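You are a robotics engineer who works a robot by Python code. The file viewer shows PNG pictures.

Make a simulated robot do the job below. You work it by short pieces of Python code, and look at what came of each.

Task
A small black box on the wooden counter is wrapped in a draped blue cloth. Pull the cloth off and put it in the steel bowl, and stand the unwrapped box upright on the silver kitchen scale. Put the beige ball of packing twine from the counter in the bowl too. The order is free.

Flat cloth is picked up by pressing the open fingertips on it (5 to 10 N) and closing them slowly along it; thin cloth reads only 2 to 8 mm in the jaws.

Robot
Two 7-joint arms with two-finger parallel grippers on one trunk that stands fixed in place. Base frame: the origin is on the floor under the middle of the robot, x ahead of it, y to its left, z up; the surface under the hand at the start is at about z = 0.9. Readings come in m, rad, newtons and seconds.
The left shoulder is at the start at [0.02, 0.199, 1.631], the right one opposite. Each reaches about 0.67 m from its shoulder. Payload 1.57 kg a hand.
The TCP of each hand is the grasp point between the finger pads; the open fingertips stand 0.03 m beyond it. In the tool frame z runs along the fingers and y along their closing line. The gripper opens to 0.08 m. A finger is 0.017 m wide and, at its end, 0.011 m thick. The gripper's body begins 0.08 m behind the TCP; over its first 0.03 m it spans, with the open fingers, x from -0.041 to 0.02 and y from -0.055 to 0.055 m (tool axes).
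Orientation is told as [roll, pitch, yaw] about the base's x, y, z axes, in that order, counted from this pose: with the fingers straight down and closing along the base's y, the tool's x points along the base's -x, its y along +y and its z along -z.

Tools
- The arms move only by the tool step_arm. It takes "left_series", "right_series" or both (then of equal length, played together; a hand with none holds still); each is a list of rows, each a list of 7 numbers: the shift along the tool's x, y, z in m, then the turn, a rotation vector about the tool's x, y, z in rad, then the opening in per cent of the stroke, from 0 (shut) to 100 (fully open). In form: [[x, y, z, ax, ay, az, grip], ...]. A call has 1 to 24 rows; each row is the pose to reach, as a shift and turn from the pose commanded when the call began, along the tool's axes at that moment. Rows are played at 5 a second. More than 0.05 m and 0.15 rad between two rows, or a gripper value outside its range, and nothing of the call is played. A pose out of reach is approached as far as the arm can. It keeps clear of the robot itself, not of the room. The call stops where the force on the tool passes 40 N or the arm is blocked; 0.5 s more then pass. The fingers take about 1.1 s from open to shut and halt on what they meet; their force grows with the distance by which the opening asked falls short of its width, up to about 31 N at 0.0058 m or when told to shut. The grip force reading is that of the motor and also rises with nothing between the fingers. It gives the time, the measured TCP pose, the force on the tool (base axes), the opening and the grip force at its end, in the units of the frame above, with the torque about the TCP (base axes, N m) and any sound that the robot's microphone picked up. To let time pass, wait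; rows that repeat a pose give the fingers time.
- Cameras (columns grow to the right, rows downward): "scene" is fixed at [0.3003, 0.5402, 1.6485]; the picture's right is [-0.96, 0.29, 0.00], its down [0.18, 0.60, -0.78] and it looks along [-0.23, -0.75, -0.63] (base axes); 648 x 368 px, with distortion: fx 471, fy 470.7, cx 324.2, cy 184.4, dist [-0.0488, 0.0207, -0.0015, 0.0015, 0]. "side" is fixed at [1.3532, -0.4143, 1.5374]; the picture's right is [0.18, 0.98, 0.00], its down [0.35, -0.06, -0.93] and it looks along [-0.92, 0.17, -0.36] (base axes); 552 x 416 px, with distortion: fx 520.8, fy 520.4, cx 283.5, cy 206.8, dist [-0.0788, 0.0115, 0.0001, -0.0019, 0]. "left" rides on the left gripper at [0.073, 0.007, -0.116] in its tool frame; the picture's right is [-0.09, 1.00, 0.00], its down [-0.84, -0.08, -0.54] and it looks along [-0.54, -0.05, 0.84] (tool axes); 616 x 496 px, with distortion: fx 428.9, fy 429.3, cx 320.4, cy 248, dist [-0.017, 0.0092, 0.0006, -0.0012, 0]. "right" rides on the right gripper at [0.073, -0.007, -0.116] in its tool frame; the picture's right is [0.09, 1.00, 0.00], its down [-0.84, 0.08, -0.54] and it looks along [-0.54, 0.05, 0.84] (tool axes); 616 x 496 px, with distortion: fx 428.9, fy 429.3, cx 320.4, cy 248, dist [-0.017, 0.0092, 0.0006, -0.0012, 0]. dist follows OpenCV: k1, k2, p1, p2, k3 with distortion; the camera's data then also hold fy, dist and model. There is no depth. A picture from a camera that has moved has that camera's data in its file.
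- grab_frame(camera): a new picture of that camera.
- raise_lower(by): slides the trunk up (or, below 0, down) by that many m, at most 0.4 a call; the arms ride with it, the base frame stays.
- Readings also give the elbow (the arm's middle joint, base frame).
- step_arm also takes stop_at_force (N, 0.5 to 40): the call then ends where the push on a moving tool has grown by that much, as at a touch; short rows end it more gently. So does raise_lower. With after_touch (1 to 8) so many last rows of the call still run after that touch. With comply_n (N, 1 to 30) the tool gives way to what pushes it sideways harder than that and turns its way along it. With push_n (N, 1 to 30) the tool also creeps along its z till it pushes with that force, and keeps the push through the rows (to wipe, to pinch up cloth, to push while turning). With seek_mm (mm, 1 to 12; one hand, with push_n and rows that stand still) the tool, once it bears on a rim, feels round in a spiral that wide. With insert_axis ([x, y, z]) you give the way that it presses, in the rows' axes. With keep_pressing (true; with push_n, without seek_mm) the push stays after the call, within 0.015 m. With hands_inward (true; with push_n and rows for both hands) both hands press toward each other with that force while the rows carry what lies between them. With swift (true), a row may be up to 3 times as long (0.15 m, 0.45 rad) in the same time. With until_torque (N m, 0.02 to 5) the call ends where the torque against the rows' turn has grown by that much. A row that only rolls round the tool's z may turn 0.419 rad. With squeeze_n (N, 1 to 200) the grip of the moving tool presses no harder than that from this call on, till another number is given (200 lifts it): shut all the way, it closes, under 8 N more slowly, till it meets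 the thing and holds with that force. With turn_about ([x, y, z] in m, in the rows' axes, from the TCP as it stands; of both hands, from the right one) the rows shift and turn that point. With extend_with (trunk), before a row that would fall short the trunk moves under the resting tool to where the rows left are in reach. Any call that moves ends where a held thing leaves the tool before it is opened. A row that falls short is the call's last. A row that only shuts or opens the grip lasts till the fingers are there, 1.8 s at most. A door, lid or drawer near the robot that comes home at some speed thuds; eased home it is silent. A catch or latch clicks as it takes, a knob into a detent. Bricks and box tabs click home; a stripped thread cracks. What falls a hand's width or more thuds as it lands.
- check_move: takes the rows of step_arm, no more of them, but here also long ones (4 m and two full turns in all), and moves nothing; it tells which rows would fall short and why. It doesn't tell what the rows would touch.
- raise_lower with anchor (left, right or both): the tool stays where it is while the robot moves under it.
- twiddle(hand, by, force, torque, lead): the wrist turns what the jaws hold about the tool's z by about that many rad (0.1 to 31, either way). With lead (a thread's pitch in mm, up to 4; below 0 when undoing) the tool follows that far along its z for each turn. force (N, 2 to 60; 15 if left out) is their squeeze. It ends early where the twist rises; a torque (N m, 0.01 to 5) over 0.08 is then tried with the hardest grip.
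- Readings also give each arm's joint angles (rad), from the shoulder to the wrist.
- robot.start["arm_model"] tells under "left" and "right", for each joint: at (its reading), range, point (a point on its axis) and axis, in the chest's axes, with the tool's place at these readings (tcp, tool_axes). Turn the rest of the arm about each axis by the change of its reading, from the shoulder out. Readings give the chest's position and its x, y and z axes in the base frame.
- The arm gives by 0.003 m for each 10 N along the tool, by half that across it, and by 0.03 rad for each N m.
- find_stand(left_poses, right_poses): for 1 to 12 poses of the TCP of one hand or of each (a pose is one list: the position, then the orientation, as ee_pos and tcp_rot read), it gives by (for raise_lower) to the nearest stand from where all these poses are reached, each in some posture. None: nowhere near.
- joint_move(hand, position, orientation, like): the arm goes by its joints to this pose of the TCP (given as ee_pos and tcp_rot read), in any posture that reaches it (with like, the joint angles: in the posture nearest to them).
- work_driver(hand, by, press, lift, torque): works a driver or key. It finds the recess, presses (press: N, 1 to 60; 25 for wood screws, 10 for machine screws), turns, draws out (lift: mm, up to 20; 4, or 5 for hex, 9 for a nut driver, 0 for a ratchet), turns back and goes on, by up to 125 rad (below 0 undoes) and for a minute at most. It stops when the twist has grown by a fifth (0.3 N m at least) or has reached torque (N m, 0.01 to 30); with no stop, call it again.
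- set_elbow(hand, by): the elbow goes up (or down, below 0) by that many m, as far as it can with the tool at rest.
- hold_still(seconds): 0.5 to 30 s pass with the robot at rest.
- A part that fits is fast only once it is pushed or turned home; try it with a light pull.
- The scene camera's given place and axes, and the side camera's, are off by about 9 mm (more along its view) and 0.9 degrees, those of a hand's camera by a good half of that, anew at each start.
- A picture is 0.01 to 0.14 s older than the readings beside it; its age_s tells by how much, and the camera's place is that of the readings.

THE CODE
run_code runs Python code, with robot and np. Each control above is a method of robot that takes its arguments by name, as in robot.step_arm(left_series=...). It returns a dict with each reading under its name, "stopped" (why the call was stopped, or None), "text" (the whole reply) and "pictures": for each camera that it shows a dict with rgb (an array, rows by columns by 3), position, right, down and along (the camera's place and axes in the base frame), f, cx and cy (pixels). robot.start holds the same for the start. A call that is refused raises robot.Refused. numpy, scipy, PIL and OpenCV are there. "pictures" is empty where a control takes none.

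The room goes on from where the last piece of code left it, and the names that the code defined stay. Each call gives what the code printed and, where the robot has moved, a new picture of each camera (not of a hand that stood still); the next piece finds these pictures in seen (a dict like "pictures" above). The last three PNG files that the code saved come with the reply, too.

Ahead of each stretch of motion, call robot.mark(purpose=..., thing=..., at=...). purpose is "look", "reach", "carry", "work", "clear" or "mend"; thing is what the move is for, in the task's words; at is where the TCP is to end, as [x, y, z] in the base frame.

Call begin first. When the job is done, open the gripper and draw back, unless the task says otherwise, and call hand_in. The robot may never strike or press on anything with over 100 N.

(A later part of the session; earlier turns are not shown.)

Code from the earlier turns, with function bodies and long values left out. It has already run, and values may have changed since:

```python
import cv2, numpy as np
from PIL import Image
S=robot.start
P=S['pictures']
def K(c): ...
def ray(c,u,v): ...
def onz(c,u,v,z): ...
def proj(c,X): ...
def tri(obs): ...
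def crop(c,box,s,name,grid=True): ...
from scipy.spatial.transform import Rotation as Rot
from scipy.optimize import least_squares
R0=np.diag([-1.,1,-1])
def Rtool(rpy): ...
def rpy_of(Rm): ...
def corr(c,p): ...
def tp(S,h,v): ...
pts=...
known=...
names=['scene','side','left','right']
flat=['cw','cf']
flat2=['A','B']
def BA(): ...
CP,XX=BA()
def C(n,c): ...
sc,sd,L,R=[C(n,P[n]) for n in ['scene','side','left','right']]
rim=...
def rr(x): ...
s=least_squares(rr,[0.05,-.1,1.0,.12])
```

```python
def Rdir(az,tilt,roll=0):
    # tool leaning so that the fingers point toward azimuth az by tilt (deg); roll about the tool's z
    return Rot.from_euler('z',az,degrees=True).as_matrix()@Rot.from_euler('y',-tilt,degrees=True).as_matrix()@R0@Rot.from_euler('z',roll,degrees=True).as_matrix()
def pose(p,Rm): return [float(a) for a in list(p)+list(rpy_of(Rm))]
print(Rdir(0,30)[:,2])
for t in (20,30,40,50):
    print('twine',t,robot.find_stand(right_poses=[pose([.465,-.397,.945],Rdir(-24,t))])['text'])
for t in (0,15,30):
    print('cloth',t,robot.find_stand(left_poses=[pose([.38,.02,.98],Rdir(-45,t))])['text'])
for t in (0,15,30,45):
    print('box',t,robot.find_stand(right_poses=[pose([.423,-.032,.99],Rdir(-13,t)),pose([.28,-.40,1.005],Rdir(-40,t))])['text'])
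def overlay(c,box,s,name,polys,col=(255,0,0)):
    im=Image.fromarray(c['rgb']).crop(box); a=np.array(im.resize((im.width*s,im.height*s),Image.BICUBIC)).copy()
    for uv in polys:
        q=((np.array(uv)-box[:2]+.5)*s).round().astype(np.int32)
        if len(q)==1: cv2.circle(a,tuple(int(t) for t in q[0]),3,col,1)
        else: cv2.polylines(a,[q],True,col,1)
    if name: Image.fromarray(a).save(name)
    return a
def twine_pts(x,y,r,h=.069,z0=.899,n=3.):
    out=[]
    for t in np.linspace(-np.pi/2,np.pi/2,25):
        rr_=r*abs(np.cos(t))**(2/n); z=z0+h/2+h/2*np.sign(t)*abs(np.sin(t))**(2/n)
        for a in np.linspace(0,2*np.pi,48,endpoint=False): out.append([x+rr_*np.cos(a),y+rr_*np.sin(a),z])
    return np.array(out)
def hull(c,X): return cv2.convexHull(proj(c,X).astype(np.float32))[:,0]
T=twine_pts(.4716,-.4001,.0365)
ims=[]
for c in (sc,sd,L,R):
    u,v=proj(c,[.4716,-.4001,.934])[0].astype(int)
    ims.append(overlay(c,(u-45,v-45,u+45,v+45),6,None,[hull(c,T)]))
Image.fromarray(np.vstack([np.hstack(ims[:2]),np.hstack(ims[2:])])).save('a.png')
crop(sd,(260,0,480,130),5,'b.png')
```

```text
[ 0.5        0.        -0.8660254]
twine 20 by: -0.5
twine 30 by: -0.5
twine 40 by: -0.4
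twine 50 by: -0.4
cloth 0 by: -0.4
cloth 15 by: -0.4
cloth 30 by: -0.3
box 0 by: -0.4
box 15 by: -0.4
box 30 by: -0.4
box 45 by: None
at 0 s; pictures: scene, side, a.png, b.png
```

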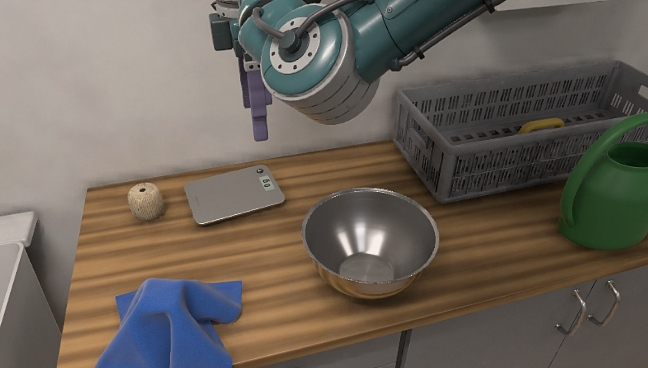

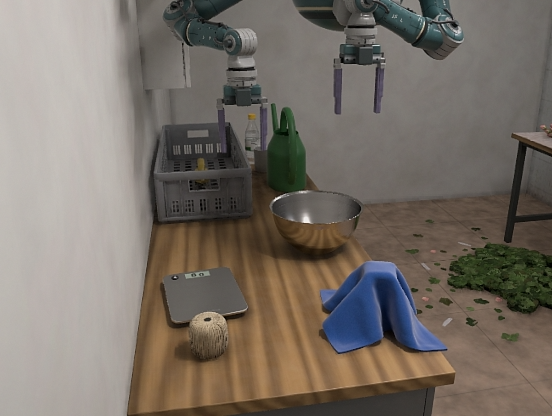

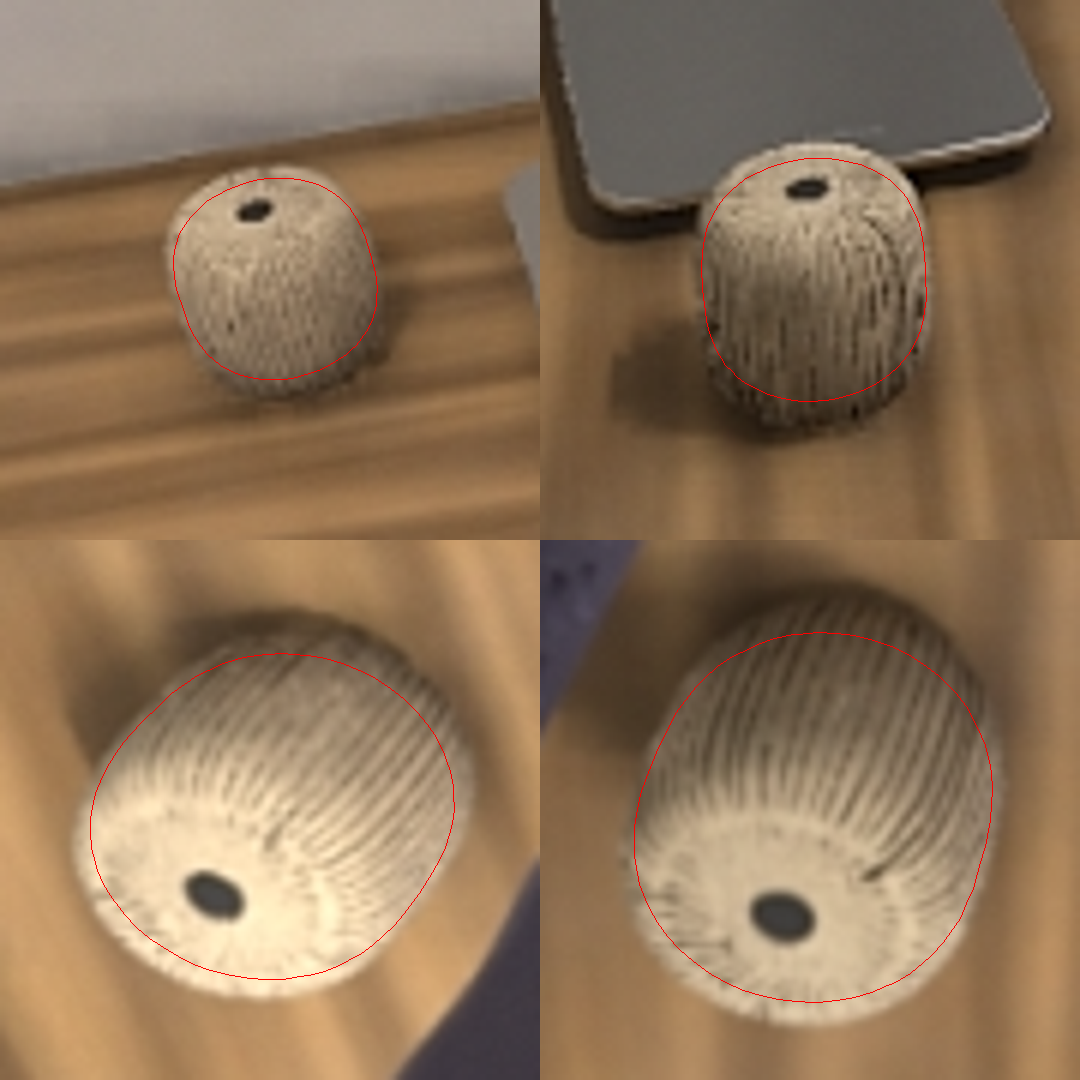

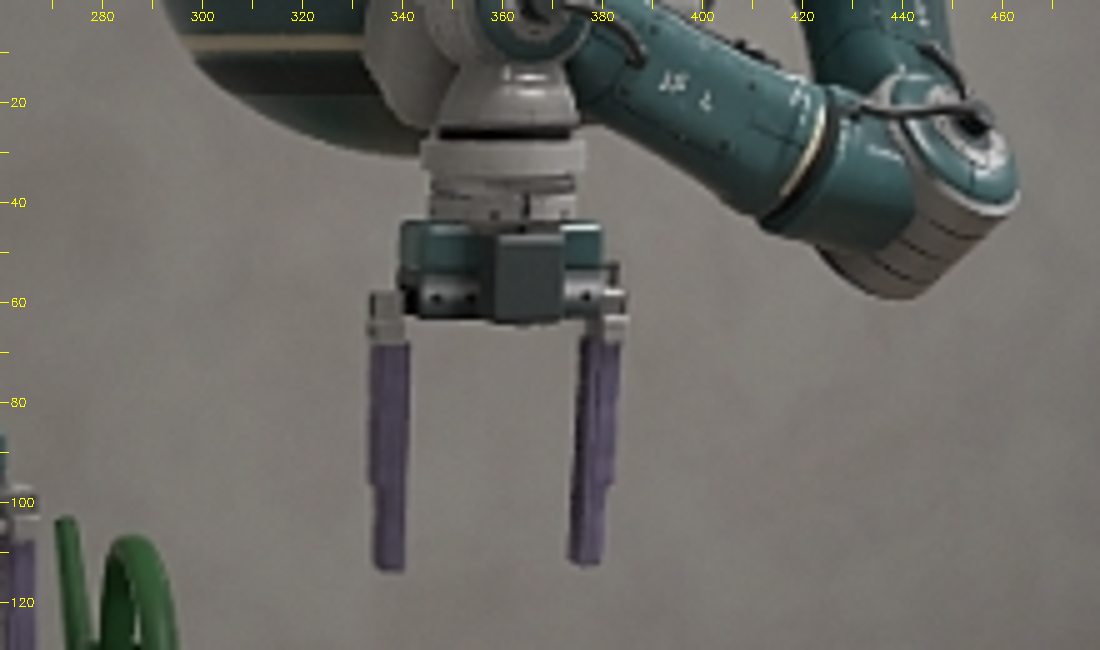

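```python
def avg(n,k=4):
    fr=[robot.grab_frame(camera=n)['pictures'][n] for _ in range(k)]
    c=dict(fr[-1]); c['rgb']=np.mean([f['rgb'] for f in fr],0).round().astype(np.uint8); return c
AV={n:avg(n) for n in names}
sc,sd,L,R=[C(n,AV[n]) for n in names]
def barrel(x,y,r,h=.069,z0=.899,rt=.8):
    out=[]
    for f,k in [(0,.62),(.03,.76),(.1,.87),(.25,.96),(.5,1),(.75,.96),(.9,.87),(.97,.76),(1,.62)]:
        for a in np.linspace(0,2*np.pi,64,endpoint=False): out.append([x+r*k*np.cos(a),y+r*k*np.sin(a),z0+f*h])
    return np.array(out)
T=twine_pts(.4716,-.4001,.038,h=.071,z0=.897,n=4.5)
ims=[];im2=[]
for c in (sc,sd,L,R):
    u,v=proj(c,[.4716,-.4001,.934])[0].astype(int)
    w,s=(27,10) if c in (sc,sd) and False else (45,6)
    if c is sc or c is sd: w,s=27,10
    ims.append(overlay(c,(u-w,v-w,u+w,v+w),s,None,[hull(c,T)])); im2.append(overlay(c,(u-w,v-w,u+w,v+w),s,None,[]))
Image.fromarray(np.vstack([np.hstack(ims[:2]),np.hstack(ims[2:])])).save('a.png')
Image.fromarray(np.vstack([np.hstack(im2[:2]),np.hstack(im2[2:])])).save('b.png')
```

```text
Traceback (most recent call last):
  File "code8", line 16, in <module>
    w,s=(27,10) if c in (sc,sd) and False else (45,6)
                   ^^^^^^^^^^^^
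ValueError: The truth value of an array with more than one element is ambiguous. Use a.any() or a.all()
at 0 s; pictures: none, as the robot has not moved
```

```python
ims=[];im2=[]
for i,c in enumerate((sc,sd,L,R)):
    u,v=proj(c,[.4716,-.4001,.934])[0].astype(int)
    w,s=(27,10) if i<2 else (45,6)
    ims.append(overlay(c,(u-w,v-w,u+w,v+w),s,None,[hull(c,T)])); im2.append(overlay(c,(u-w,v-w,u+w,v+w),s,None,[]))
Image.fromarray(np.vstack([np.hstack(ims[:2]),np.hstack(ims[2:])])).save('a.png')
Image.fromarray(np.vstack([np.hstack(im2[:2]),np.hstack(im2[2:])])).save('b.png')
```

```text
at 0 s; pictures: a.png, b.png
```

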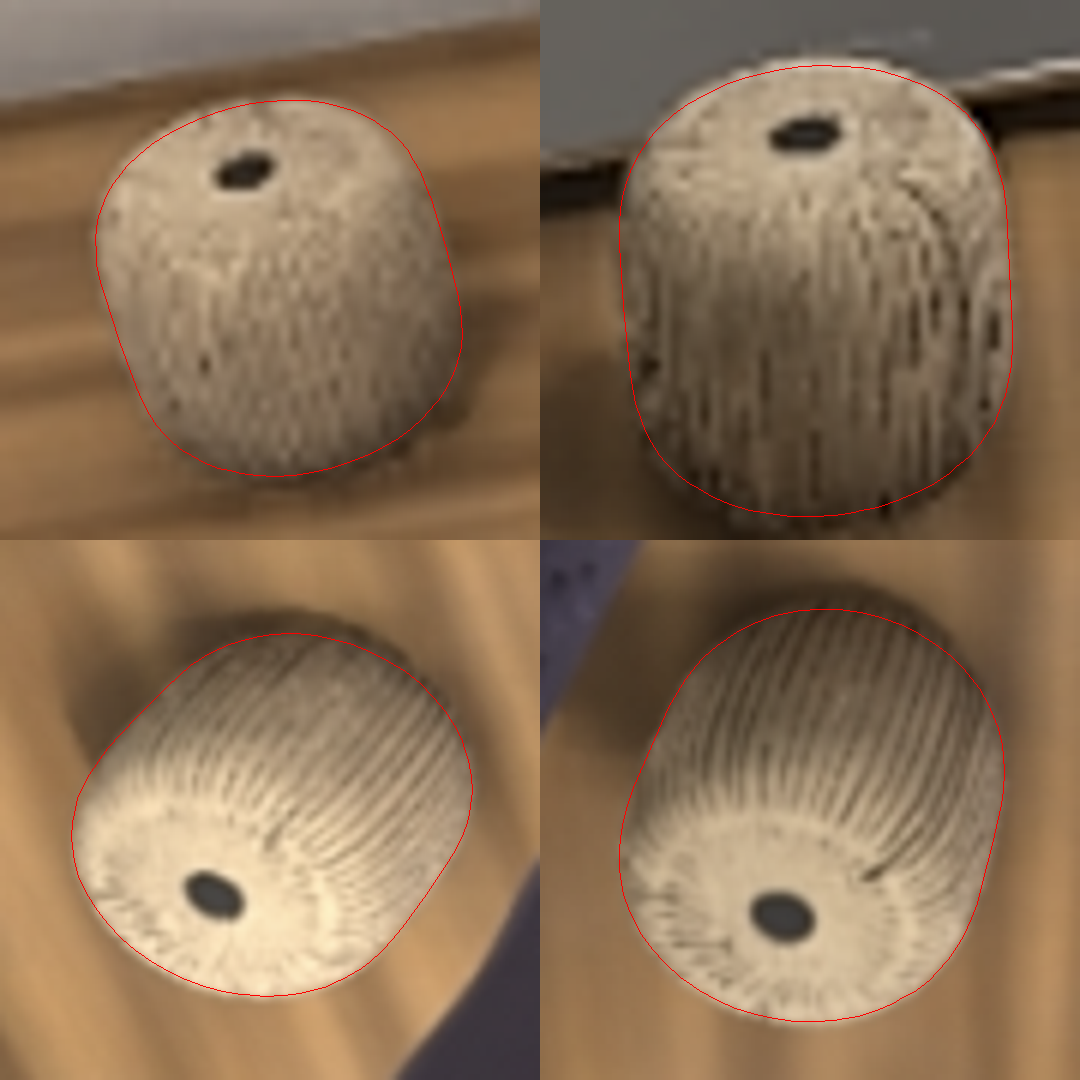

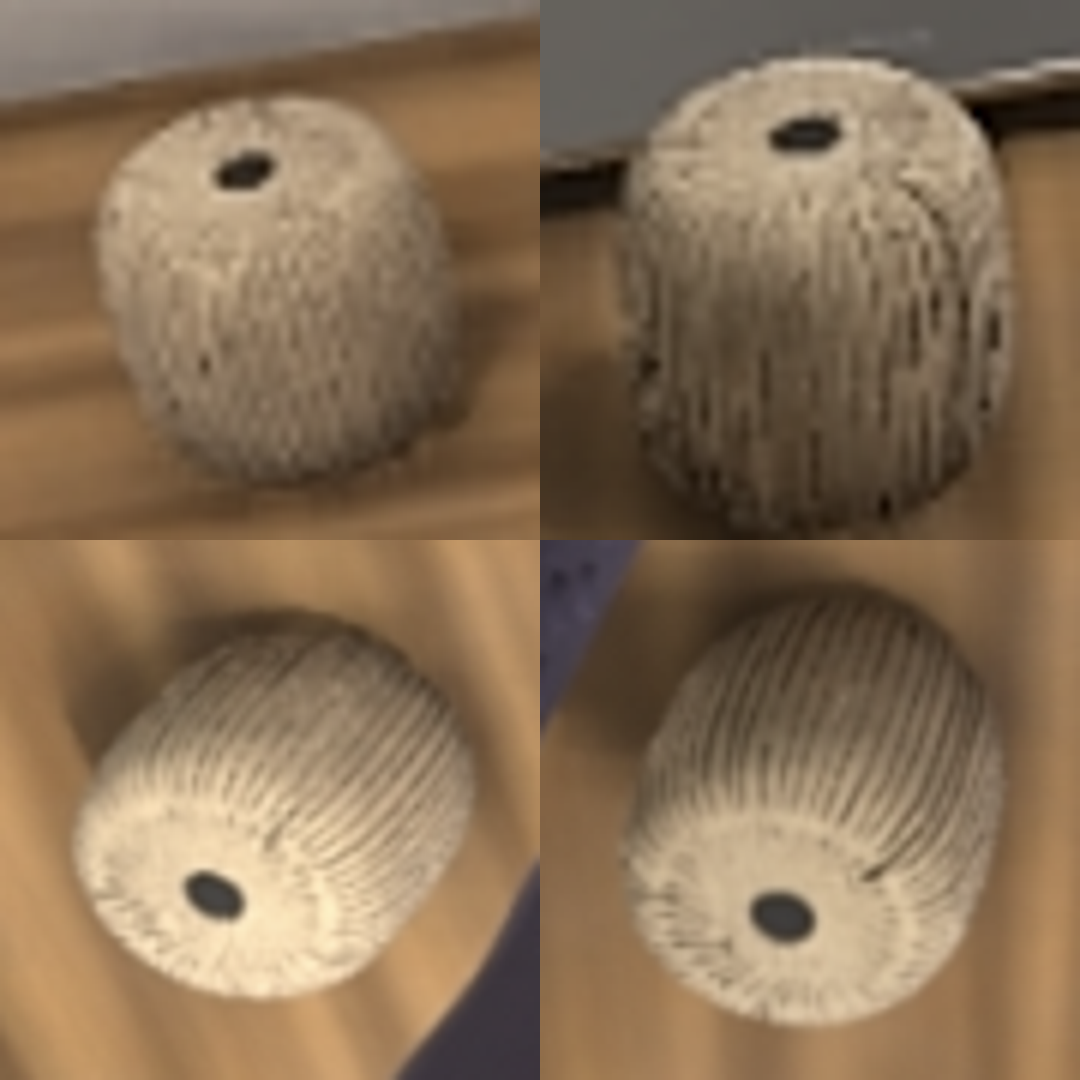

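```python
from scipy.spatial.transform import Slerp
AM=S['arm_model']
def fk(h,q):
    m=AM[h]; Rm=np.eye(3); t=np.zeros(3); js=[]
    for i in range(7):
        p=np.array(m['point'][i]); a=np.array(m['axis'][i]); a=a/np.linalg.norm(a)
        js.append(Rm@p+t)
        Ri=Rot.from_rotvec(a*(q[i]-m['at'][i])).as_matrix()
        t=Rm@(p-Ri@p)+t; Rm=Rm@Ri
    return Rm@np.array(m['tcp'])+t, Rm@np.array(m['tool_axes']).T, js
for e in (.035,.2,.4,.6,.8,1,1.5,2.5):
    p,_,js=fk('right',[0,0,0,e,0,0,0]); print(e,np.linalg.norm(js[5]-js[1]).round(4))
def wd(h,p,Rm,chest):
    w=np.array(p)-.21*Rm[:,2]; return round(float(np.linalg.norm(w-[.02,.199 if h=='left' else -.199,chest])),3)
for ch in (1.33,1.30,1.28,1.25,1.23):
    print(ch,'twine',[wd('right',[.465,-.397,.945],Rdir(-24,t),ch) for t in (30,35,40,45,50)],'cloth',[wd('left',[.38,.02,.98],Rdir(-45,t),ch) for t in (0,10,20,30)],'box',[wd('right',[.423,-.032,.99],Rdir(-13,t),ch) for t in (0,15,30)],'scale',[wd('right',[.28,-.4,1.005],Rdir(-40,t),ch) for t in (0,15,30)])
ST=dict(S)
def cur(h): return np.array(ST[h+'_ee_pos']),Rtool(ST[h+'_tcp_rot'])
def row(p0,Ra,p,Rb,g): return [float(a) for a in list(Ra.T@(np.array(p)-p0))+list(Rot.from_matrix(Ra.T@Rb).as_rotvec())+[g]]
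def chk(dz=0,**k):
    a={}
    for h,ps in k.items():
        p0,Ra=cur(h); a[h+'_series']=[row(p0,Ra,np.array(p)+[0,0,dz],Rb,100) for p,Rb in ps]
    r=robot.check_move(**a); print(r['text']); return r
r=chk(.36,left=[([.36,.04,1.08],Rdir(-45,15)),([.38,.02,.98],Rdir(-45,15)),([.423,-.032,1.10],Rdir(-40,25))])
r=chk(.36,right=[([.40,-.368,1.03],Rdir(-24,40)),([.465,-.397,.945],Rdir(-24,40))])
print(r.keys())
```

```text
0.035 0.461
0.2 0.4631
0.4 0.4614
0.6 0.4551
0.8 0.4443
1 0.429
1.5 0.3726
2.5 0.1956
1.33 twine [0.433, 0.424, 0.417, 0.413, 0.411] cloth [0.426, 0.395, 0.368, 0.348] box [0.455, 0.416, 0.39] scale [0.348, 0.3, 0.266]
1.3 twine [0.419, 0.41, 0.402, 0.397, 0.393] cloth [0.417, 0.385, 0.357, 0.334] box [0.448, 0.408, 0.378] scale [0.339, 0.289, 0.251]
1.28 twine [0.412, 0.401, 0.393, 0.387, 0.383] cloth [0.412, 0.379, 0.35, 0.326] box [0.444, 0.403, 0.372] scale [0.335, 0.284, 0.242]
1.25 twine [0.401, 0.39, 0.38, 0.373, 0.368] cloth [0.406, 0.373, 0.343, 0.317] box [0.439, 0.397, 0.364] scale [0.33, 0.278, 0.232]
1.23 twine [0.396, 0.384, 0.373, 0.365, 0.359] cloth [0.404, 0.37, 0.339, 0.312] box [0.437, 0.395, 0.361] scale [0.329, 0.275, 0.228]
left hand would fall short: row 1, 2 (row 1: the arm would meet the robot's body; short by 0.162 m and 0.768 rad; another posture of the arm reaches the last pose; with extend_with the robot looks for a place from which the rows are in reach)
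every row is in reach
dict_keys(['stopped', 'text', 'every row is in reach', 'pictures'])
at 0 s; pictures: scene, side
```

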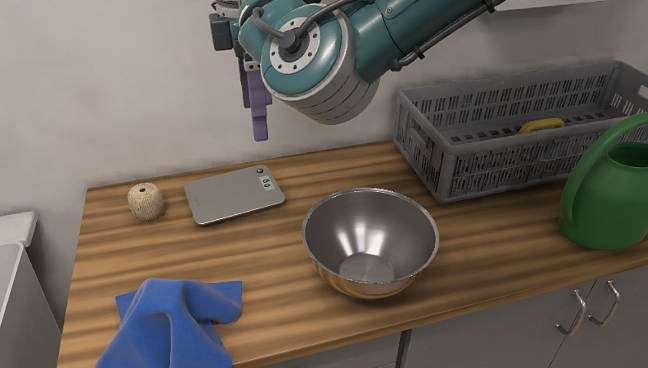

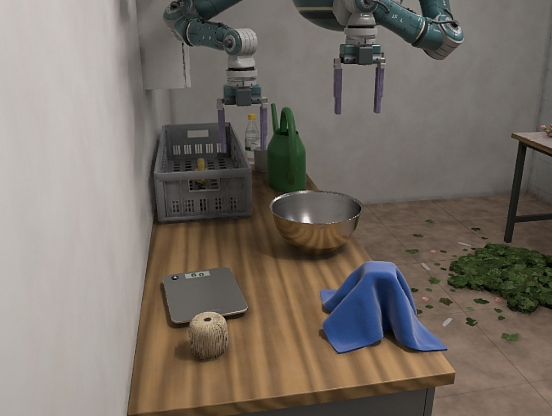

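```python
for dz in (.26,.30):
  for t in (15,25,35):
    print(dz,t,end=' L: '); r=chk(dz,left=[([.345,.055,1.07],Rdir(-45,t)),([.38,.02,.985],Rdir(-45,t)),([.423,-.032,1.10],Rdir(-40,max(t,25)))])
  for t in (35,45):
    print(dz,t,end=' R: '); r=chk(dz,right=[([.40,-.368,1.03],Rdir(-24,t)),([.465,-.397,.945],Rdir(-24,t))])
```

```text
0.26 15 L: every row is in reach
0.26 25 L: every row is in reach
0.26 35 L: every row is in reach
0.26 35 R: every row is in reach
0.26 45 R: every row is in reach
0.3 15 L: every row is in reach
0.3 25 L: every row is in reach
0.3 35 L: every row is in reach
0.3 35 R: every row is in reach
0.3 45 R: every row is in reach
at 0 s; pictures: scene, side
```

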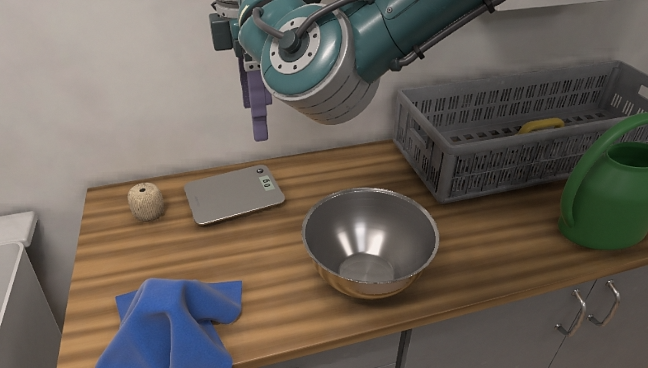

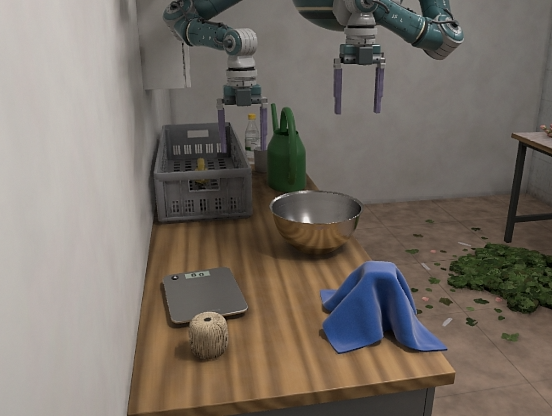

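```python
pre=[([.345,.055,1.37],Rdir(-45,20)),([.38,.02,1.285],Rdir(-45,20)),([.423,-.032,1.38],Rdir(-40,25))]
for ch in (1.66,1.70,1.73):
  d=1.631-ch
  for az,t in ((-45,0),(-60,15),(-90,25),(-90,45),(-120,40)):
    print(ch,az,t,end=' L: '); r=chk(0,left=pre+[([.25,-.05,1.38+d],Rdir((az-40)/2,(t+25)/2)),([.09,-.07,1.34+d],Rdir(az,t)),([.04,-.075,1.22+d],Rdir(az,t))])
preR=[([.40,-.368,1.33],Rdir(-24,35)),([.465,-.397,1.245],Rdir(-24,35))]
for ch in (1.50,1.55):
  d=1.631-ch
  for az,t in ((0,0),(0,20),(0,35),(40,35),(70,35)):
    print(ch,az,t,end=' R: '); r=chk(0,right=preR+[([.25,-.25,1.13+d],Rdir((az-24)/2,(t+35)/2)),([.05,-.085,1.09+d],Rdir(az,t)),([.038,-.077,.96+d],Rdir(az,t))])
```

```text
1.66 -45 0 L: left hand would fall short: row 4, 5, 6 (row 4: the arm would meet the robot's body; short by 0.013 m and 0.017 rad; another posture of the arm reaches the last pose; with extend_with the robot looks for a place from which the rows are in reach)
1.66 -60 15 L: left hand would fall short: row 4, 5, 6 (row 4: the arm would meet the robot's body; short by 0.028 m and 0.035 rad; another posture of the arm reaches the last pose; with extend_with the robot looks for a place from which the rows are in reach)
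1.66 -90 25 L: left hand would fall short: row 4, 5, 6 (row 4: the arm would meet the robot's body; short by 0.019 m and 0.052 rad; another posture of the arm reaches the last pose; with extend_with the robot looks for a place from which the rows are in reach)
1.66 -90 45 L: left hand would fall short: row 4, 5, 6 (row 4: the arm would meet the robot's body; short by 0.029 m and 0.087 rad; another posture of the arm reaches the last pose; with extend_with the robot looks for a place from which the rows are in reach)
1.66 -120 40 L: left hand would fall short: row 5, 6 (row 5: the arm would meet the robot's body; short by 0.132 m and 0.559 rad; another posture of the arm reaches the last pose; with extend_with the robot looks for a place from which the rows are in reach)
1.7 -45 0 L: left hand would fall short: row 5, 6 (row 5: the arm would meet the robot's body; short by 0.167 m and 0.227 rad; another posture of the arm reaches the last pose; with extend_with the robot looks for a place from which the rows are in reach)
1.7 -60 15 L: left hand would fall short: row 4, 5, 6 (row 4: the arm would meet the robot's body; short by 0.014 m and 0.017 rad; another posture of the arm reaches the last pose; with extend_with the robot looks for a place from which the rows are in reach)
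1.7 -90 25 L: left hand would fall short: row 5, 6 (row 5: the arm would meet the robot's body; short by 0.161 m and 0.419 rad; another posture of the arm reaches the last pose; with extend_with the robot looks for a place from which the rows are in reach)
1.7 -90 45 L: left hand would fall short: row 5, 6 (row 5: the arm would meet the robot's body; short by 0.165 m and 0.471 rad; another posture of the arm reaches the last pose; with extend_with the robot looks for a place from which the rows are in reach)
1.7 -120 40 L: every row is in reach
1.73 -45 0 L: left hand would fall short: row 5, 6 (row 5: the arm would meet the robot's body; short by 0.145 m and 0.209 rad; another posture of the arm reaches the last pose; with extend_with the robot looks for a place from which the rows are in reach)
1.73 -60 15 L: left hand would fall short: row 5, 6 (row 5: the arm would meet the robot's body; short by 0.155 m and 0.192 rad; another posture of the arm reaches the last pose; with extend_with the robot looks for a place from which the rows are in reach)
1.73 -90 25 L: left hand would fall short: row 5, 6 (row 5: the arm would meet the robot's body; short by 0.087 m and 0.244 rad; another posture of the arm reaches the last pose; with extend_with the robot looks for a place from which the rows are in reach)
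1.73 -90 45 L: every row is in reach
1.73 -120 40 L: every row is in reach
1.5 0 0 R: every row is in reach
1.5 0 20 R: every row is in reach
1.5 0 35 R: every row is in reach
1.5 40 35 R: every row is in reach
1.5 70 35 R: every row is in reach
1.55 0 0 R: every row is in reach
1.55 0 20 R: every row is in reach
1.55 0 35 R: every row is in reach
1.55 40 35 R: every row is in reach
1.55 70 35 R: every row is in reach
at 0 s; pictures: scene, side
```

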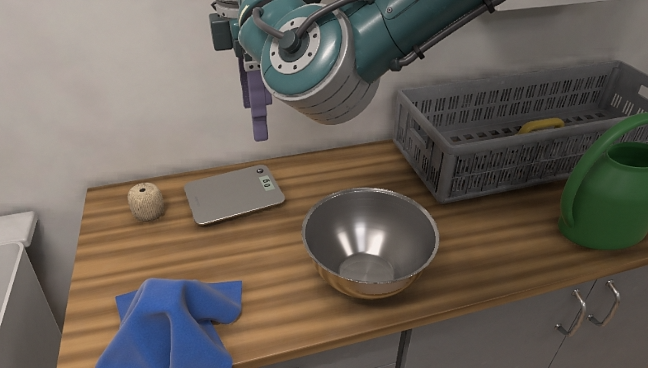

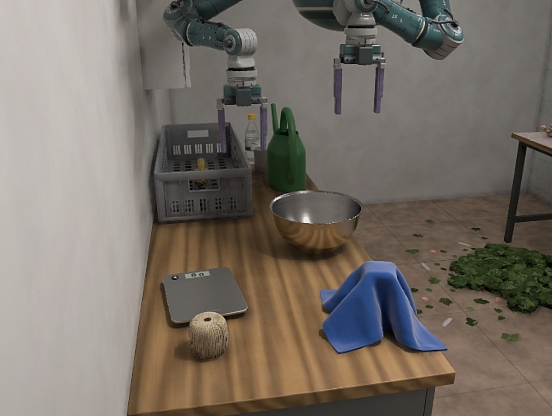

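```python
from scipy.interpolate import CubicSpline, PchipInterpolator
def upd(r,show=True):
    for k,v in r.items():
        if k!='pictures': ST[k]=v
    if show: print(r['text'])
    return r
G={'left':100,'right':100}
def path(h,wps,n,g=None,ease=True):
    p0,Ra=cur(h); ps=[p0]+[np.array(p,float) for p,_ in wps]; Rs=[Ra]+[r for _,r in wps]
    d=[max(np.linalg.norm(ps[i+1]-ps[i]),Rot.from_matrix(Rs[i].T@Rs[i+1]).magnitude()/3,1e-4) for i in range(len(wps))]
    s=np.r_[0,np.cumsum(d)]; s/=s[-1]
    f=PchipInterpolator(s,np.array(ps)); sl=Slerp(s,Rot.from_matrix(np.array(Rs)))
    t=np.arange(1,n+1)/n
    u=np.clip(.3*t+.7*(1-np.cos(np.pi*t))/2,0,1) if ease else t
    g1=G[h] if g is None else g
    return [row(p0,Ra,f(a),sl(a).as_matrix(),G[h]+(g1-G[h])*min(1,b*1.5)) for a,b in zip(u,t)]
def go(n,left=None,right=None,gl=None,gr=None,check=False,show=True,**kw):
    a={}
    if left: a['left_series']=path('left',left,n,gl)
    if right: a['right_series']=path('right',right,n,gr)
    if check:
        for k,v in a.items():
            v=np.array([[0]*7]+v); print(k,'max step',np.linalg.norm(np.diff(v[:,:3],axis=0),axis=1).max().round(3),np.linalg.norm(np.diff(v[:,3:6],axis=0),axis=1).max().round(3),end='; ')
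        t=robot.check_move(**a)['text']; print(t); return t.startswith('every')
    r=upd(robot.step_arm(**a,**kw),show)
    if left and gl is not None: G['left']=gl
    if right and gr is not None: G['right']=gr
    return r
TW=np.array([.4716,-.4001,.934]); RT=Rdir(-24,35); RC=Rdir(-45,20)
preT=TW-.105*RT[:,2]; preC=np.array([.345,.055,1.07]); up=np.array([0,0,.3])
if go(10,left=[(preC+up,RC)],right=[(preT+up,RT)],check=True):
    robot.mark(purpose='reach',thing='blue cloth (left hand) and ball of packing twine (right hand)',at=preT.tolist())
    r=go(10,left=[(preC+up,RC)],right=[(preT+up,RT)]); P1=r['pictures']; S1=dict(ST)
    if not r['stopped'] and np.linalg.norm(cur('left')[0]-preC-up)<.01 and np.linalg.norm(cur('right')[0]-preT-up)<.01:
        r=upd(robot.raise_lower(by=-.3))
```

```text
left_series max step 0.02 0.118; right_series max step 0.034 0.102; every row is in reach
t: 2.5
left_ee_pos: [0.3457, 0.0533, 1.3694]
left_tcp_rot: [0.002, -0.35, -0.785]
left_contact_force: [-0.1, 0.8, 0.3]
left_torque: [0.0, -0.03, 0.01]
left_grip_width: 0.0798
left_grasp_force: 0.1
left_joint angles: [1.084, 0.581, -1.271, 1.979, 1.03, -1.436, 0.517]
left_elbow: [0.2126, 0.3091, 1.539]
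right_ee_pos: [0.4172, -0.3765, 1.3203]
right_tcp_rot: [-0.003, -0.611, -0.418]
right_contact_force: [-0.1, 0.3, -0.5]
right_torque: [0.01, -0.04, 0.0]
right_grip_width: 0.0801
right_grasp_force: 0.1
right_joint angles: [0.271, 0.813, -0.265, 1.695, 0.459, -1.258, 0.726]
right_elbow: [0.0906, -0.3647, 1.4781]
left joints allow a turn about the tool's z of: [3.665, -3.142]
right joints allow a turn about the tool's z of: [3.491, -4.189]
trunk travel left (down, up): [-1.006, 0.234]
chest position: [-0.0007, -0.0003, 1.6307]
chest axes: [[1.0, 0.0, -0.0001], [0.0, 1.0, 0.0001], [0.0001, -0.0001, 1.0]]
t: 6.8
left_ee_pos: [0.3441, 0.0514, 1.0687]
left_tcp_rot: [0.001, -0.351, -0.784]
left_contact_force: [0.2, 0.5, 0.1]
left_torque: [-0.01, -0.01, -0.02]
left_grip_width: 0.0798
left_grasp_force: 0.1
left_joint angles: [1.066, 0.576, -1.248, 1.983, 1.021, -1.454, 0.511]
left_elbow: [0.21, 0.3078, 1.2384]
right_ee_pos: [0.4173, -0.3756, 1.0216]
right_tcp_rot: [-0.004, -0.613, -0.415]
right_contact_force: [0.6, 0.1, 0.1]
right_torque: [0.01, -0.01, 0.0]
right_grip_width: 0.0801
right_grasp_force: 0.0
right_joint angles: [0.274, 0.819, -0.272, 1.696, 0.459, -1.258, 0.731]
right_elbow: [0.0902, -0.3661, 1.1735]
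trunk travel left (down, up): [-0.706, 0.534]
chest position: [0.0007, -0.0007, 1.3314]
chest axes: [[1.0, 0.0, 0.0], [0.0, 1.0, 0.0], [0.0, 0.0, 1.0]]
at 7 s; pictures: scene, right, left, side
```

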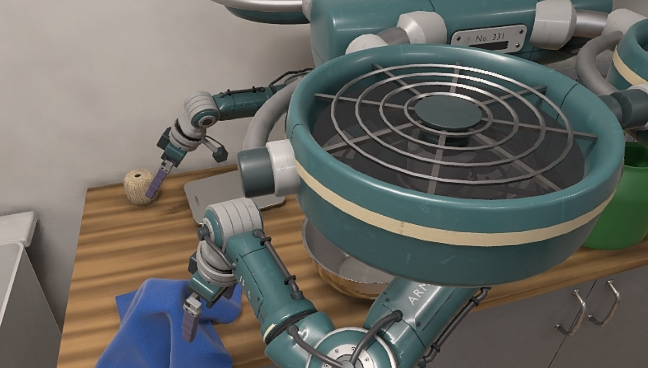

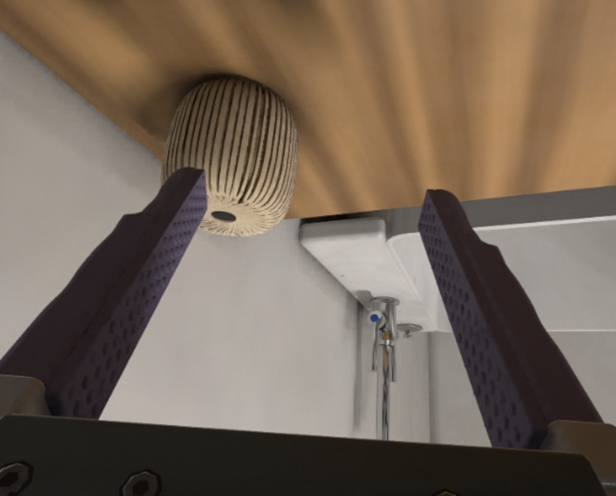

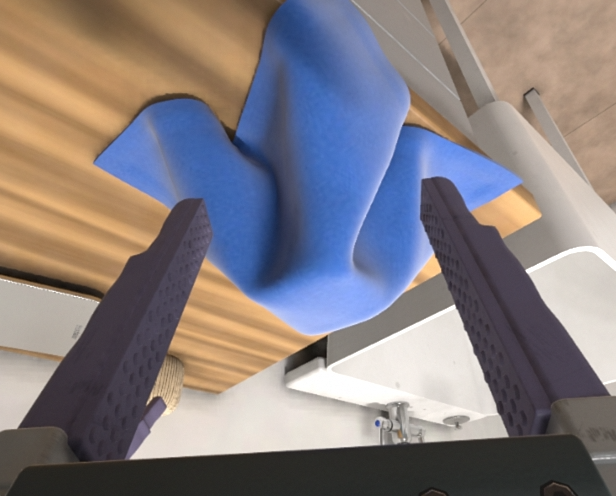

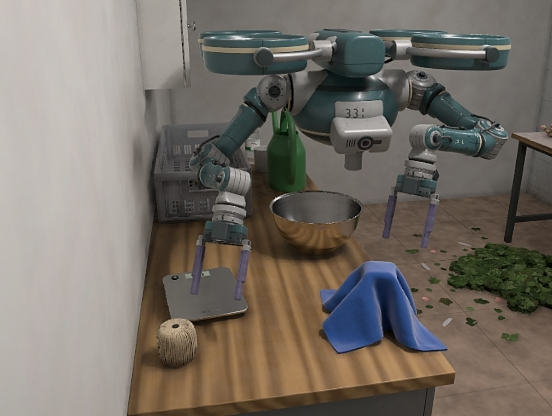

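```python
P2=dict(seen); S2=dict(ST)
A2={n:avg(n,3) for n in names}
for n in names: print(n,np.abs(A2[n]['rgb'].astype(int)-P2[n]['rgb']).mean().round(2),A2[n]['position'],P2[n]['position'])
Image.fromarray(np.hstack([overlay(c,(130,250,290,390),3,None,[]) for c in (P['side'],P1['side'],A2['side'])])).save('a.png')
crop(A2['right'],(140,50,320,250),5,'b.png')
Image.fromarray(np.hstack([overlay(A2['side'],(146,310,206,370),9,None,[]),overlay(A2['scene'],(110,155,170,215),9,None,[])])).save('c.png')
```

```text
scene 0.66 [0.3003 0.5402 1.6485] [0.3003 0.5402 1.6485]
side 0.66 [ 1.3532 -0.4143  1.5374] [ 1.3532 -0.4143  1.5374]
left 10.3 [0.2711 0.1345 1.1529] [0.2711 0.1345 1.1529]
right 3.54 [ 0.3003 -0.3314  1.0753] [ 0.3003 -0.3314  1.0753]
Traceback (most recent call last):
  File "code14", line 5, in <module>
    Image.fromarray(np.hstack([overlay(c,(130,250,290,390),3,None,[]) for c in (P['side'],P1['side'],A2['side'])])).save('a.png')
                                                                                          ~~^^^^^^^^
KeyError: 'side'
at 7 s; pictures: none, as the robot has not moved
```

```python
print(P1.keys())
crop(A2['right'],(140,50,320,250),5,'b.png')
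Image.fromarray(np.hstack([overlay(A2['side'],(146,310,206,370),9,None,[]),overlay(A2['scene'],(110,155,170,215),9,None,[])])).save('c.png')
crop(A2['left'],(80,0,540,360),2,'a.png')
def darkc(c,u,v,w):
    g=c['rgb'][v-w:v+w+1,u-2*w:u+2*w+1].astype(float).mean(2); t=(g.min()+np.percentile(g,70))/2
    wt=np.clip(t-g,0,None); yy,xx=np.mgrid[v-w:v+w+1,u-2*w:u+2*w+1]
    return float((xx*wt).sum()/wt.sum()),float((yy*wt).sum()/wt.sum())
hs=darkc(A2['side'],175,326,3); hc=darkc(A2['scene'],137,177,3); hr=darkc(A2['right'],224,216,7)
print(hs,hc,hr)
print(tri([(C('side',A2['side']),*hs),(C('scene',A2['scene']),*hc),(C('right',A2['right']),*hr)]))
```

```text
dict_keys([])
(175.116017598175, 325.861821737005) (137.03787661406025, 175.36700143472027) (223.35019533961332, 215.6311710461081)
(array([ 0.4854, -0.4611,  0.9689]), [0.0008, 0.0019, 0.0019])
at 7 s; pictures: b.png, c.png, a.png
```

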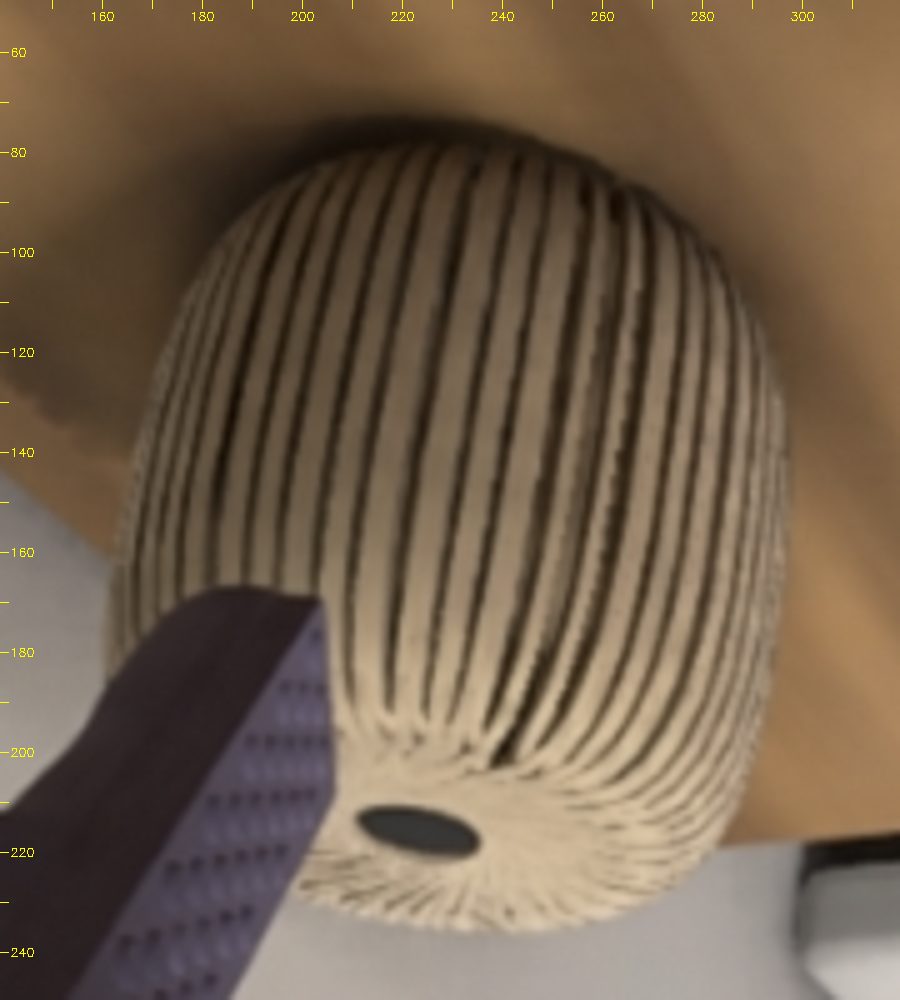

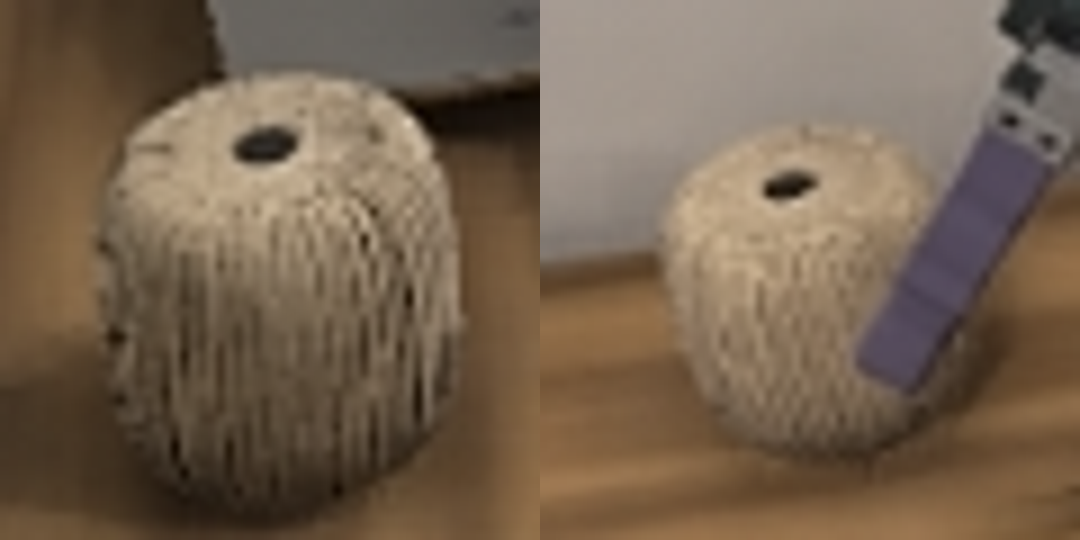

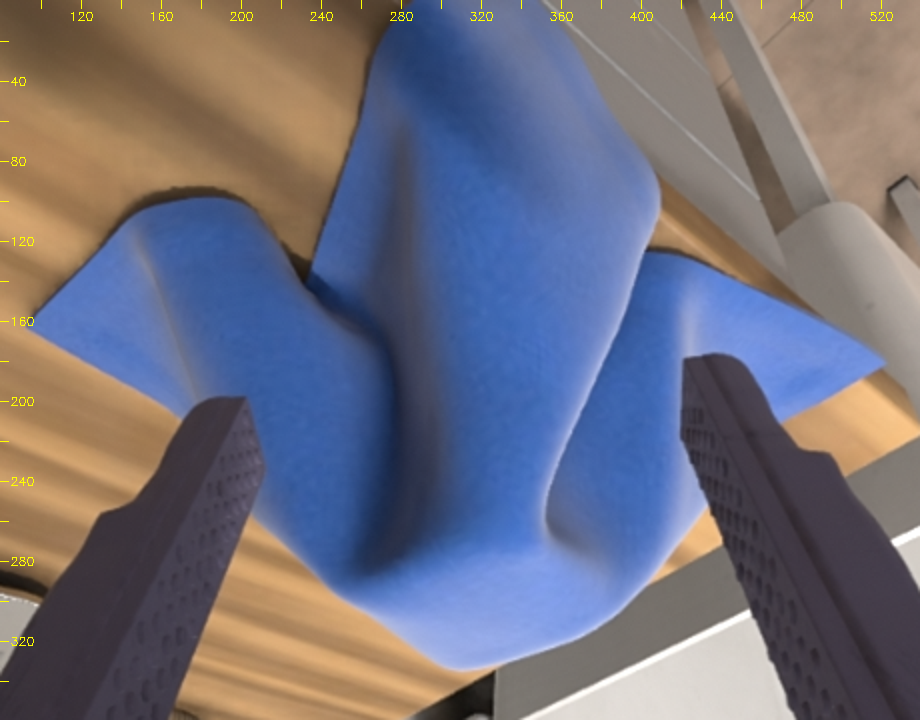

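```python
def gam(a,g=.6): return (255*(a/255.)**g).astype(np.uint8)
im=gam(A2['right']['rgb'])
crop(im,(0,150,240,440),4,'a.png');crop(im,(400,170,616,460),4,'b.png')
```

```text
at 7 s; pictures: a.png, b.png
```

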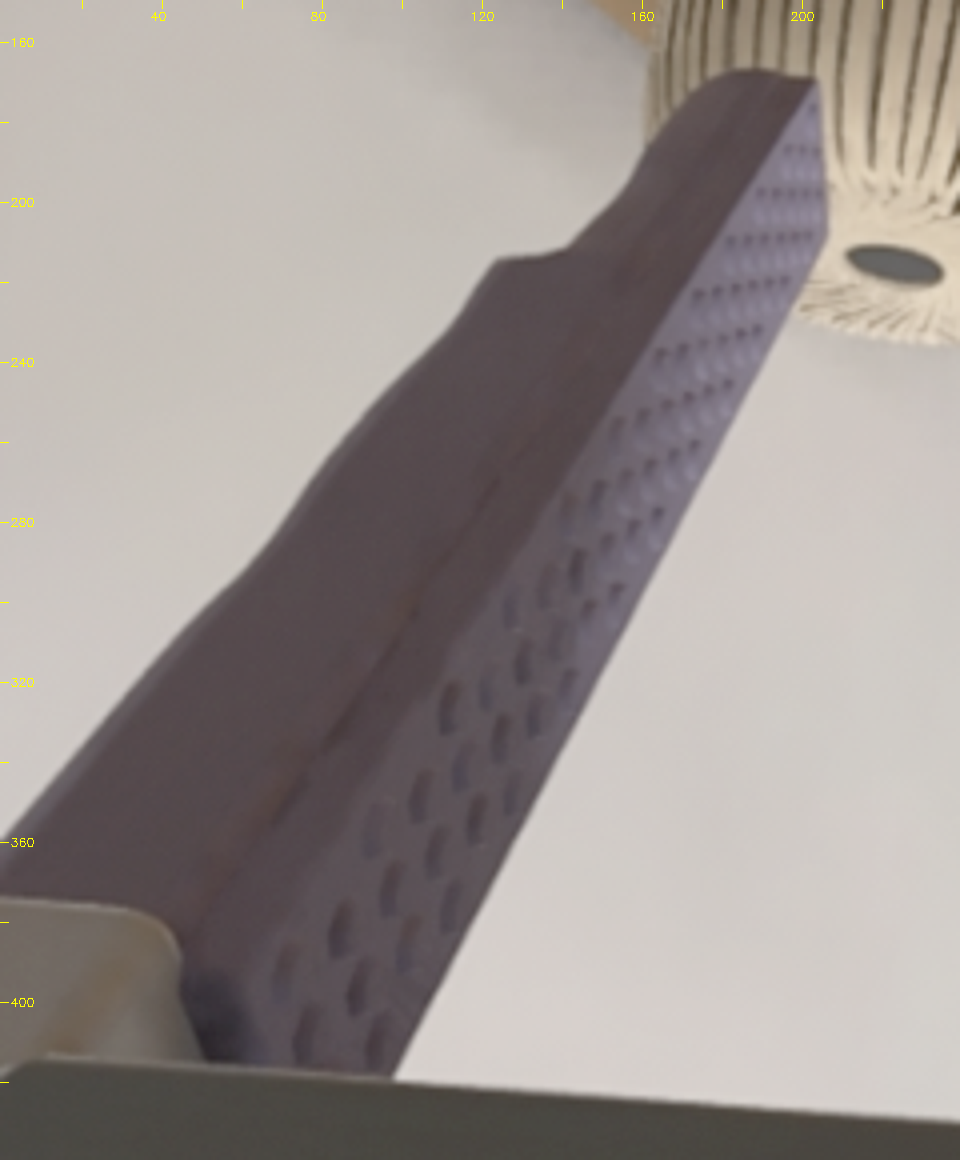

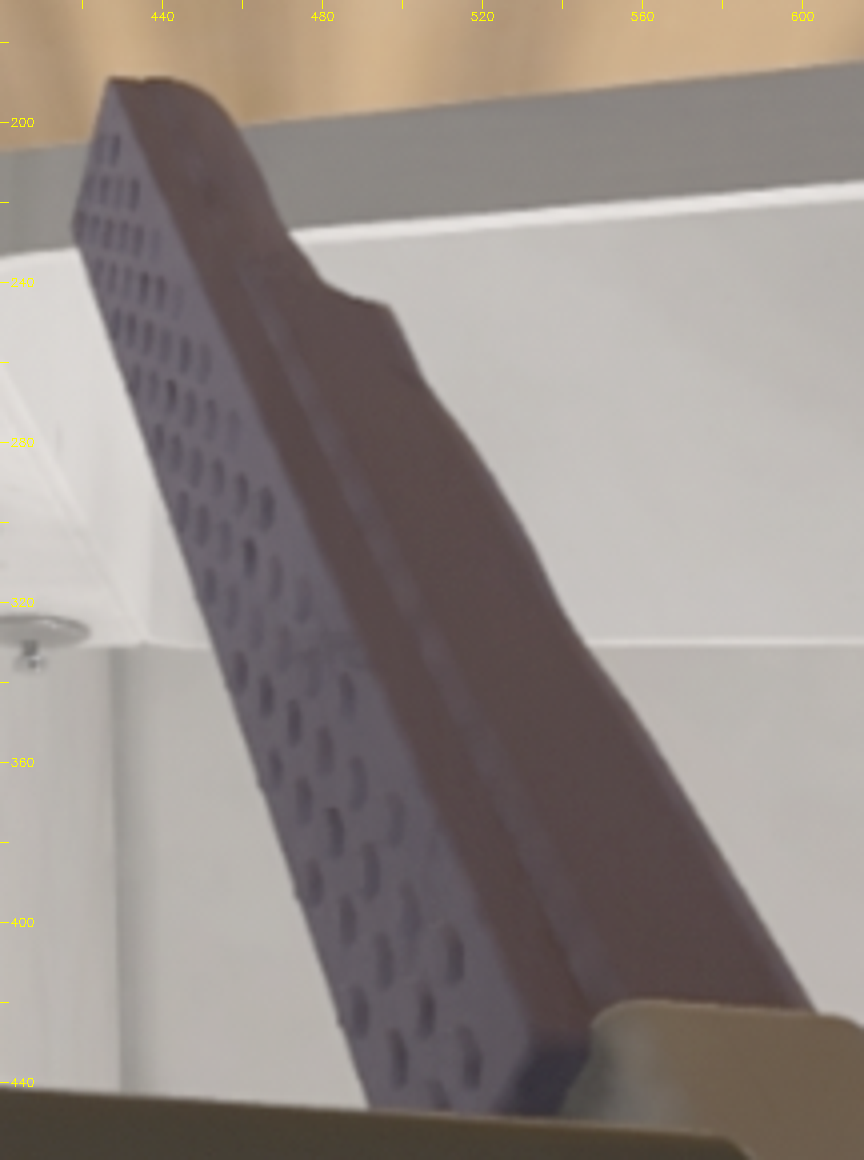

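```python
L2,R2=A2['left'],A2['right']
pts['hole2']=[('side',A2['side'],*hs),('scene',A2['scene'],137.3,175.1),('right',R2,223.2,215.8)]
pts['A'].append(('left',L2,93.5,162.5)); pts['C'].append(('left',L2,522.5,181)); pts['cf'].append(('left',L2,541.5,214)); pts['cw'].append(('left',L2,217,393.5))
sym=[('right',R2,S2,(203.5,168.7),(426.8,188.8),[.0085,.0405,.03],[.002,.001,.002],.7),
     ('right',R2,S2,(206.5,208.5),(417.5,226.5),[-.0085,.0405,.03],[.002,.001,.002],.7),
     ('right',R2,S2,(123.5,214.3),(496.5,246),[.01,.057,-.003],[.004,.005,.01],.7),
     ('right',R2,S2,(62,393),(533,429),[.011,.0405,-.07],[.004,.001,.01],2.),
     ('left',L2,S2,(202,198),(421.5,178.5),[.0085,.0405,.03],[.002,.001,.002],1),
     ('left',L2,S2,(212.5,235),(420,217.5),[-.0085,.0405,.03],[.002,.001,.002],1),
     ('left',L2,S2,(130.5,256.5),(494,225.5),[.01,.057,-.003],[.004,.005,.01],1)]
known=known[:5]
def BA():
    keys=list(pts)
    X0=np.concatenate([tri([o[1:] for o in pts[k]])[0] for k in keys]+[s[5] for s in sym])
    def res(x):
        cp={n:x[6*i:6*i+6] for i,n in enumerate(names)}; zc=x[24]; X=x[25:].reshape(-1,3); r=[]
        for n in names:
            s=1 if n in('scene','side') else .55
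            r+=list(cp[n][:3]/(np.array([.005,.005,.008])*s))+list(cp[n][3:]/(.009*s))
        for k,Xk in zip(keys,X):
            for n,c,u,v in pts[k]: r+=list((proj(corr(c,cp[n]),Xk)[0]-[u,v])/(.7 if n in('scene','side') else 1.1))
            if k in flat: r.append((Xk[2]-zc)/.001)
            if k in flat2: r.append((Xk[2]-zc-.002)/.002)
        r.append((X[keys.index('hole')][2]-X[keys.index('hole2')][2])/.0003)
        for (n,c,s_,a,b,m,sg,e),Xk in zip(sym,X[len(keys):]):
            cc=corr(c,cp[n]); r+=list((proj(cc,tp(s_,n,Xk*[1,-1,1]))[0]-a)/e)+list((proj(cc,tp(s_,n,Xk))[0]-b)/e)+list((Xk-m)/sg)
        for n,c,u,v,Xk in known: r+=list((proj(corr(c,cp[n]),Xk)[0]-[u,v])/(1 if n=='side' else 2))
        r.append((zc-.9)/.01)
        return np.array(r)
    s=least_squares(res,np.concatenate([np.concatenate([CP[n] for n in names]),[.9],X0]),loss='soft_l1',x_scale=.01)
    cp={n:s.x[6*i:6*i+6] for i,n in enumerate(names)}
    print('cost',s.cost,'max',np.abs(s.fun).max(),'zc',s.x[24])
    for n in names: print(n,cp[n].round(4))
    X=s.x[25:].reshape(-1,3); XX=dict(zip(keys,X))
    for k in keys: print(k,XX[k].round(4))
    print(X[len(keys):].round(4))
    return cp,XX
CP,XX=BA()
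h2=XX['hole2']; T=twine_pts(h2[0],h2[1],.038,h=.070,z0=h2[2]-.070,n=4)
overlay(C('right',R2),(140,50,320,250),5,'a.png',[hull(C('right',R2),T),proj(C('right',R2),h2)])
TW=h2-[0,0,.035]
print('wall line',[onz(C('side',A2['side']),u,v,.899).round(3) for u,v in [(128,414),(141,318),(154,223)]],[onz(C('right',R2),u,v,.899).round(3) for u,v in [(0,31),(162,161)]])
for t in (35,40,45,50):
    Rm=Rdir(-29,t); print(t,wd('right',TW-.008*Rm[:,2],Rm,1.331),end=' '); go(10,right=[(TW-.08*Rm[:,2],Rm),(TW-.008*Rm[:,2],Rm)],check=True)
```

```text
cost 20.96004533775595 max 3.0733392365693124 zc 0.8997332686206199
scene [-0.0055 -0.0056  0.0145  0.012  -0.0104 -0.0072]
side [ 0.0047 -0.0003  0.0093  0.0003 -0.0011  0.0008]
left [ 0.001  -0.0019 -0.0019 -0.0022  0.0071  0.0068]
right [ 0.0058 -0.0006  0.0004 -0.0035 -0.0152 -0.0074]
hole [ 0.471  -0.4006  0.9707]
cw [ 0.6258 -0.544   0.8995]
cf [0.6267 0.0501 0.8992]
A [ 0.2882 -0.1294  0.9033]
B [ 0.5361 -0.1534  0.9044]
C [0.5658 0.063  0.9043]
T [ 0.1891 -0.4708  0.918 ]
d1 [ 0.1735 -0.4477  0.9174]
d2 [ 0.1656 -0.3878  0.9158]
d3 [ 0.1896 -0.3854  0.9156]
d4 [ 0.1977 -0.4446  0.9168]
logo [ 0.3564 -0.3925  0.9166]
hole2 [ 0.485  -0.4607  0.9707]
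[[ 0.008   0.0408  0.0295]
 [-0.0083  0.0408  0.0298]
 [ 0.0073  0.0554 -0.0061]
 [ 0.009   0.0403 -0.0693]
 [ 0.0089  0.0414  0.0295]
 [-0.0079  0.0413  0.0298]
 [ 0.0092  0.055  -0.0083]]
wall line [array([ 0.629, -0.545,  0.899]), array([ 0.332, -0.543,  0.899]), array([-0.218, -0.541,  0.899])] [array([ 0.393, -0.55 ,  0.899]), array([ 0.517, -0.548,  0.899])]
35 0.462 right_series max step 0.018 0.024; every row is in reach
40 0.455 right_series max step 0.018 0.032; every row is in reach
45 0.45 right_series max step 0.018 0.051; every row is in reach
50 0.447 right_series max step 0.019 0.068; every row is in reach
at 7 s; pictures: scene, side, a.png
```

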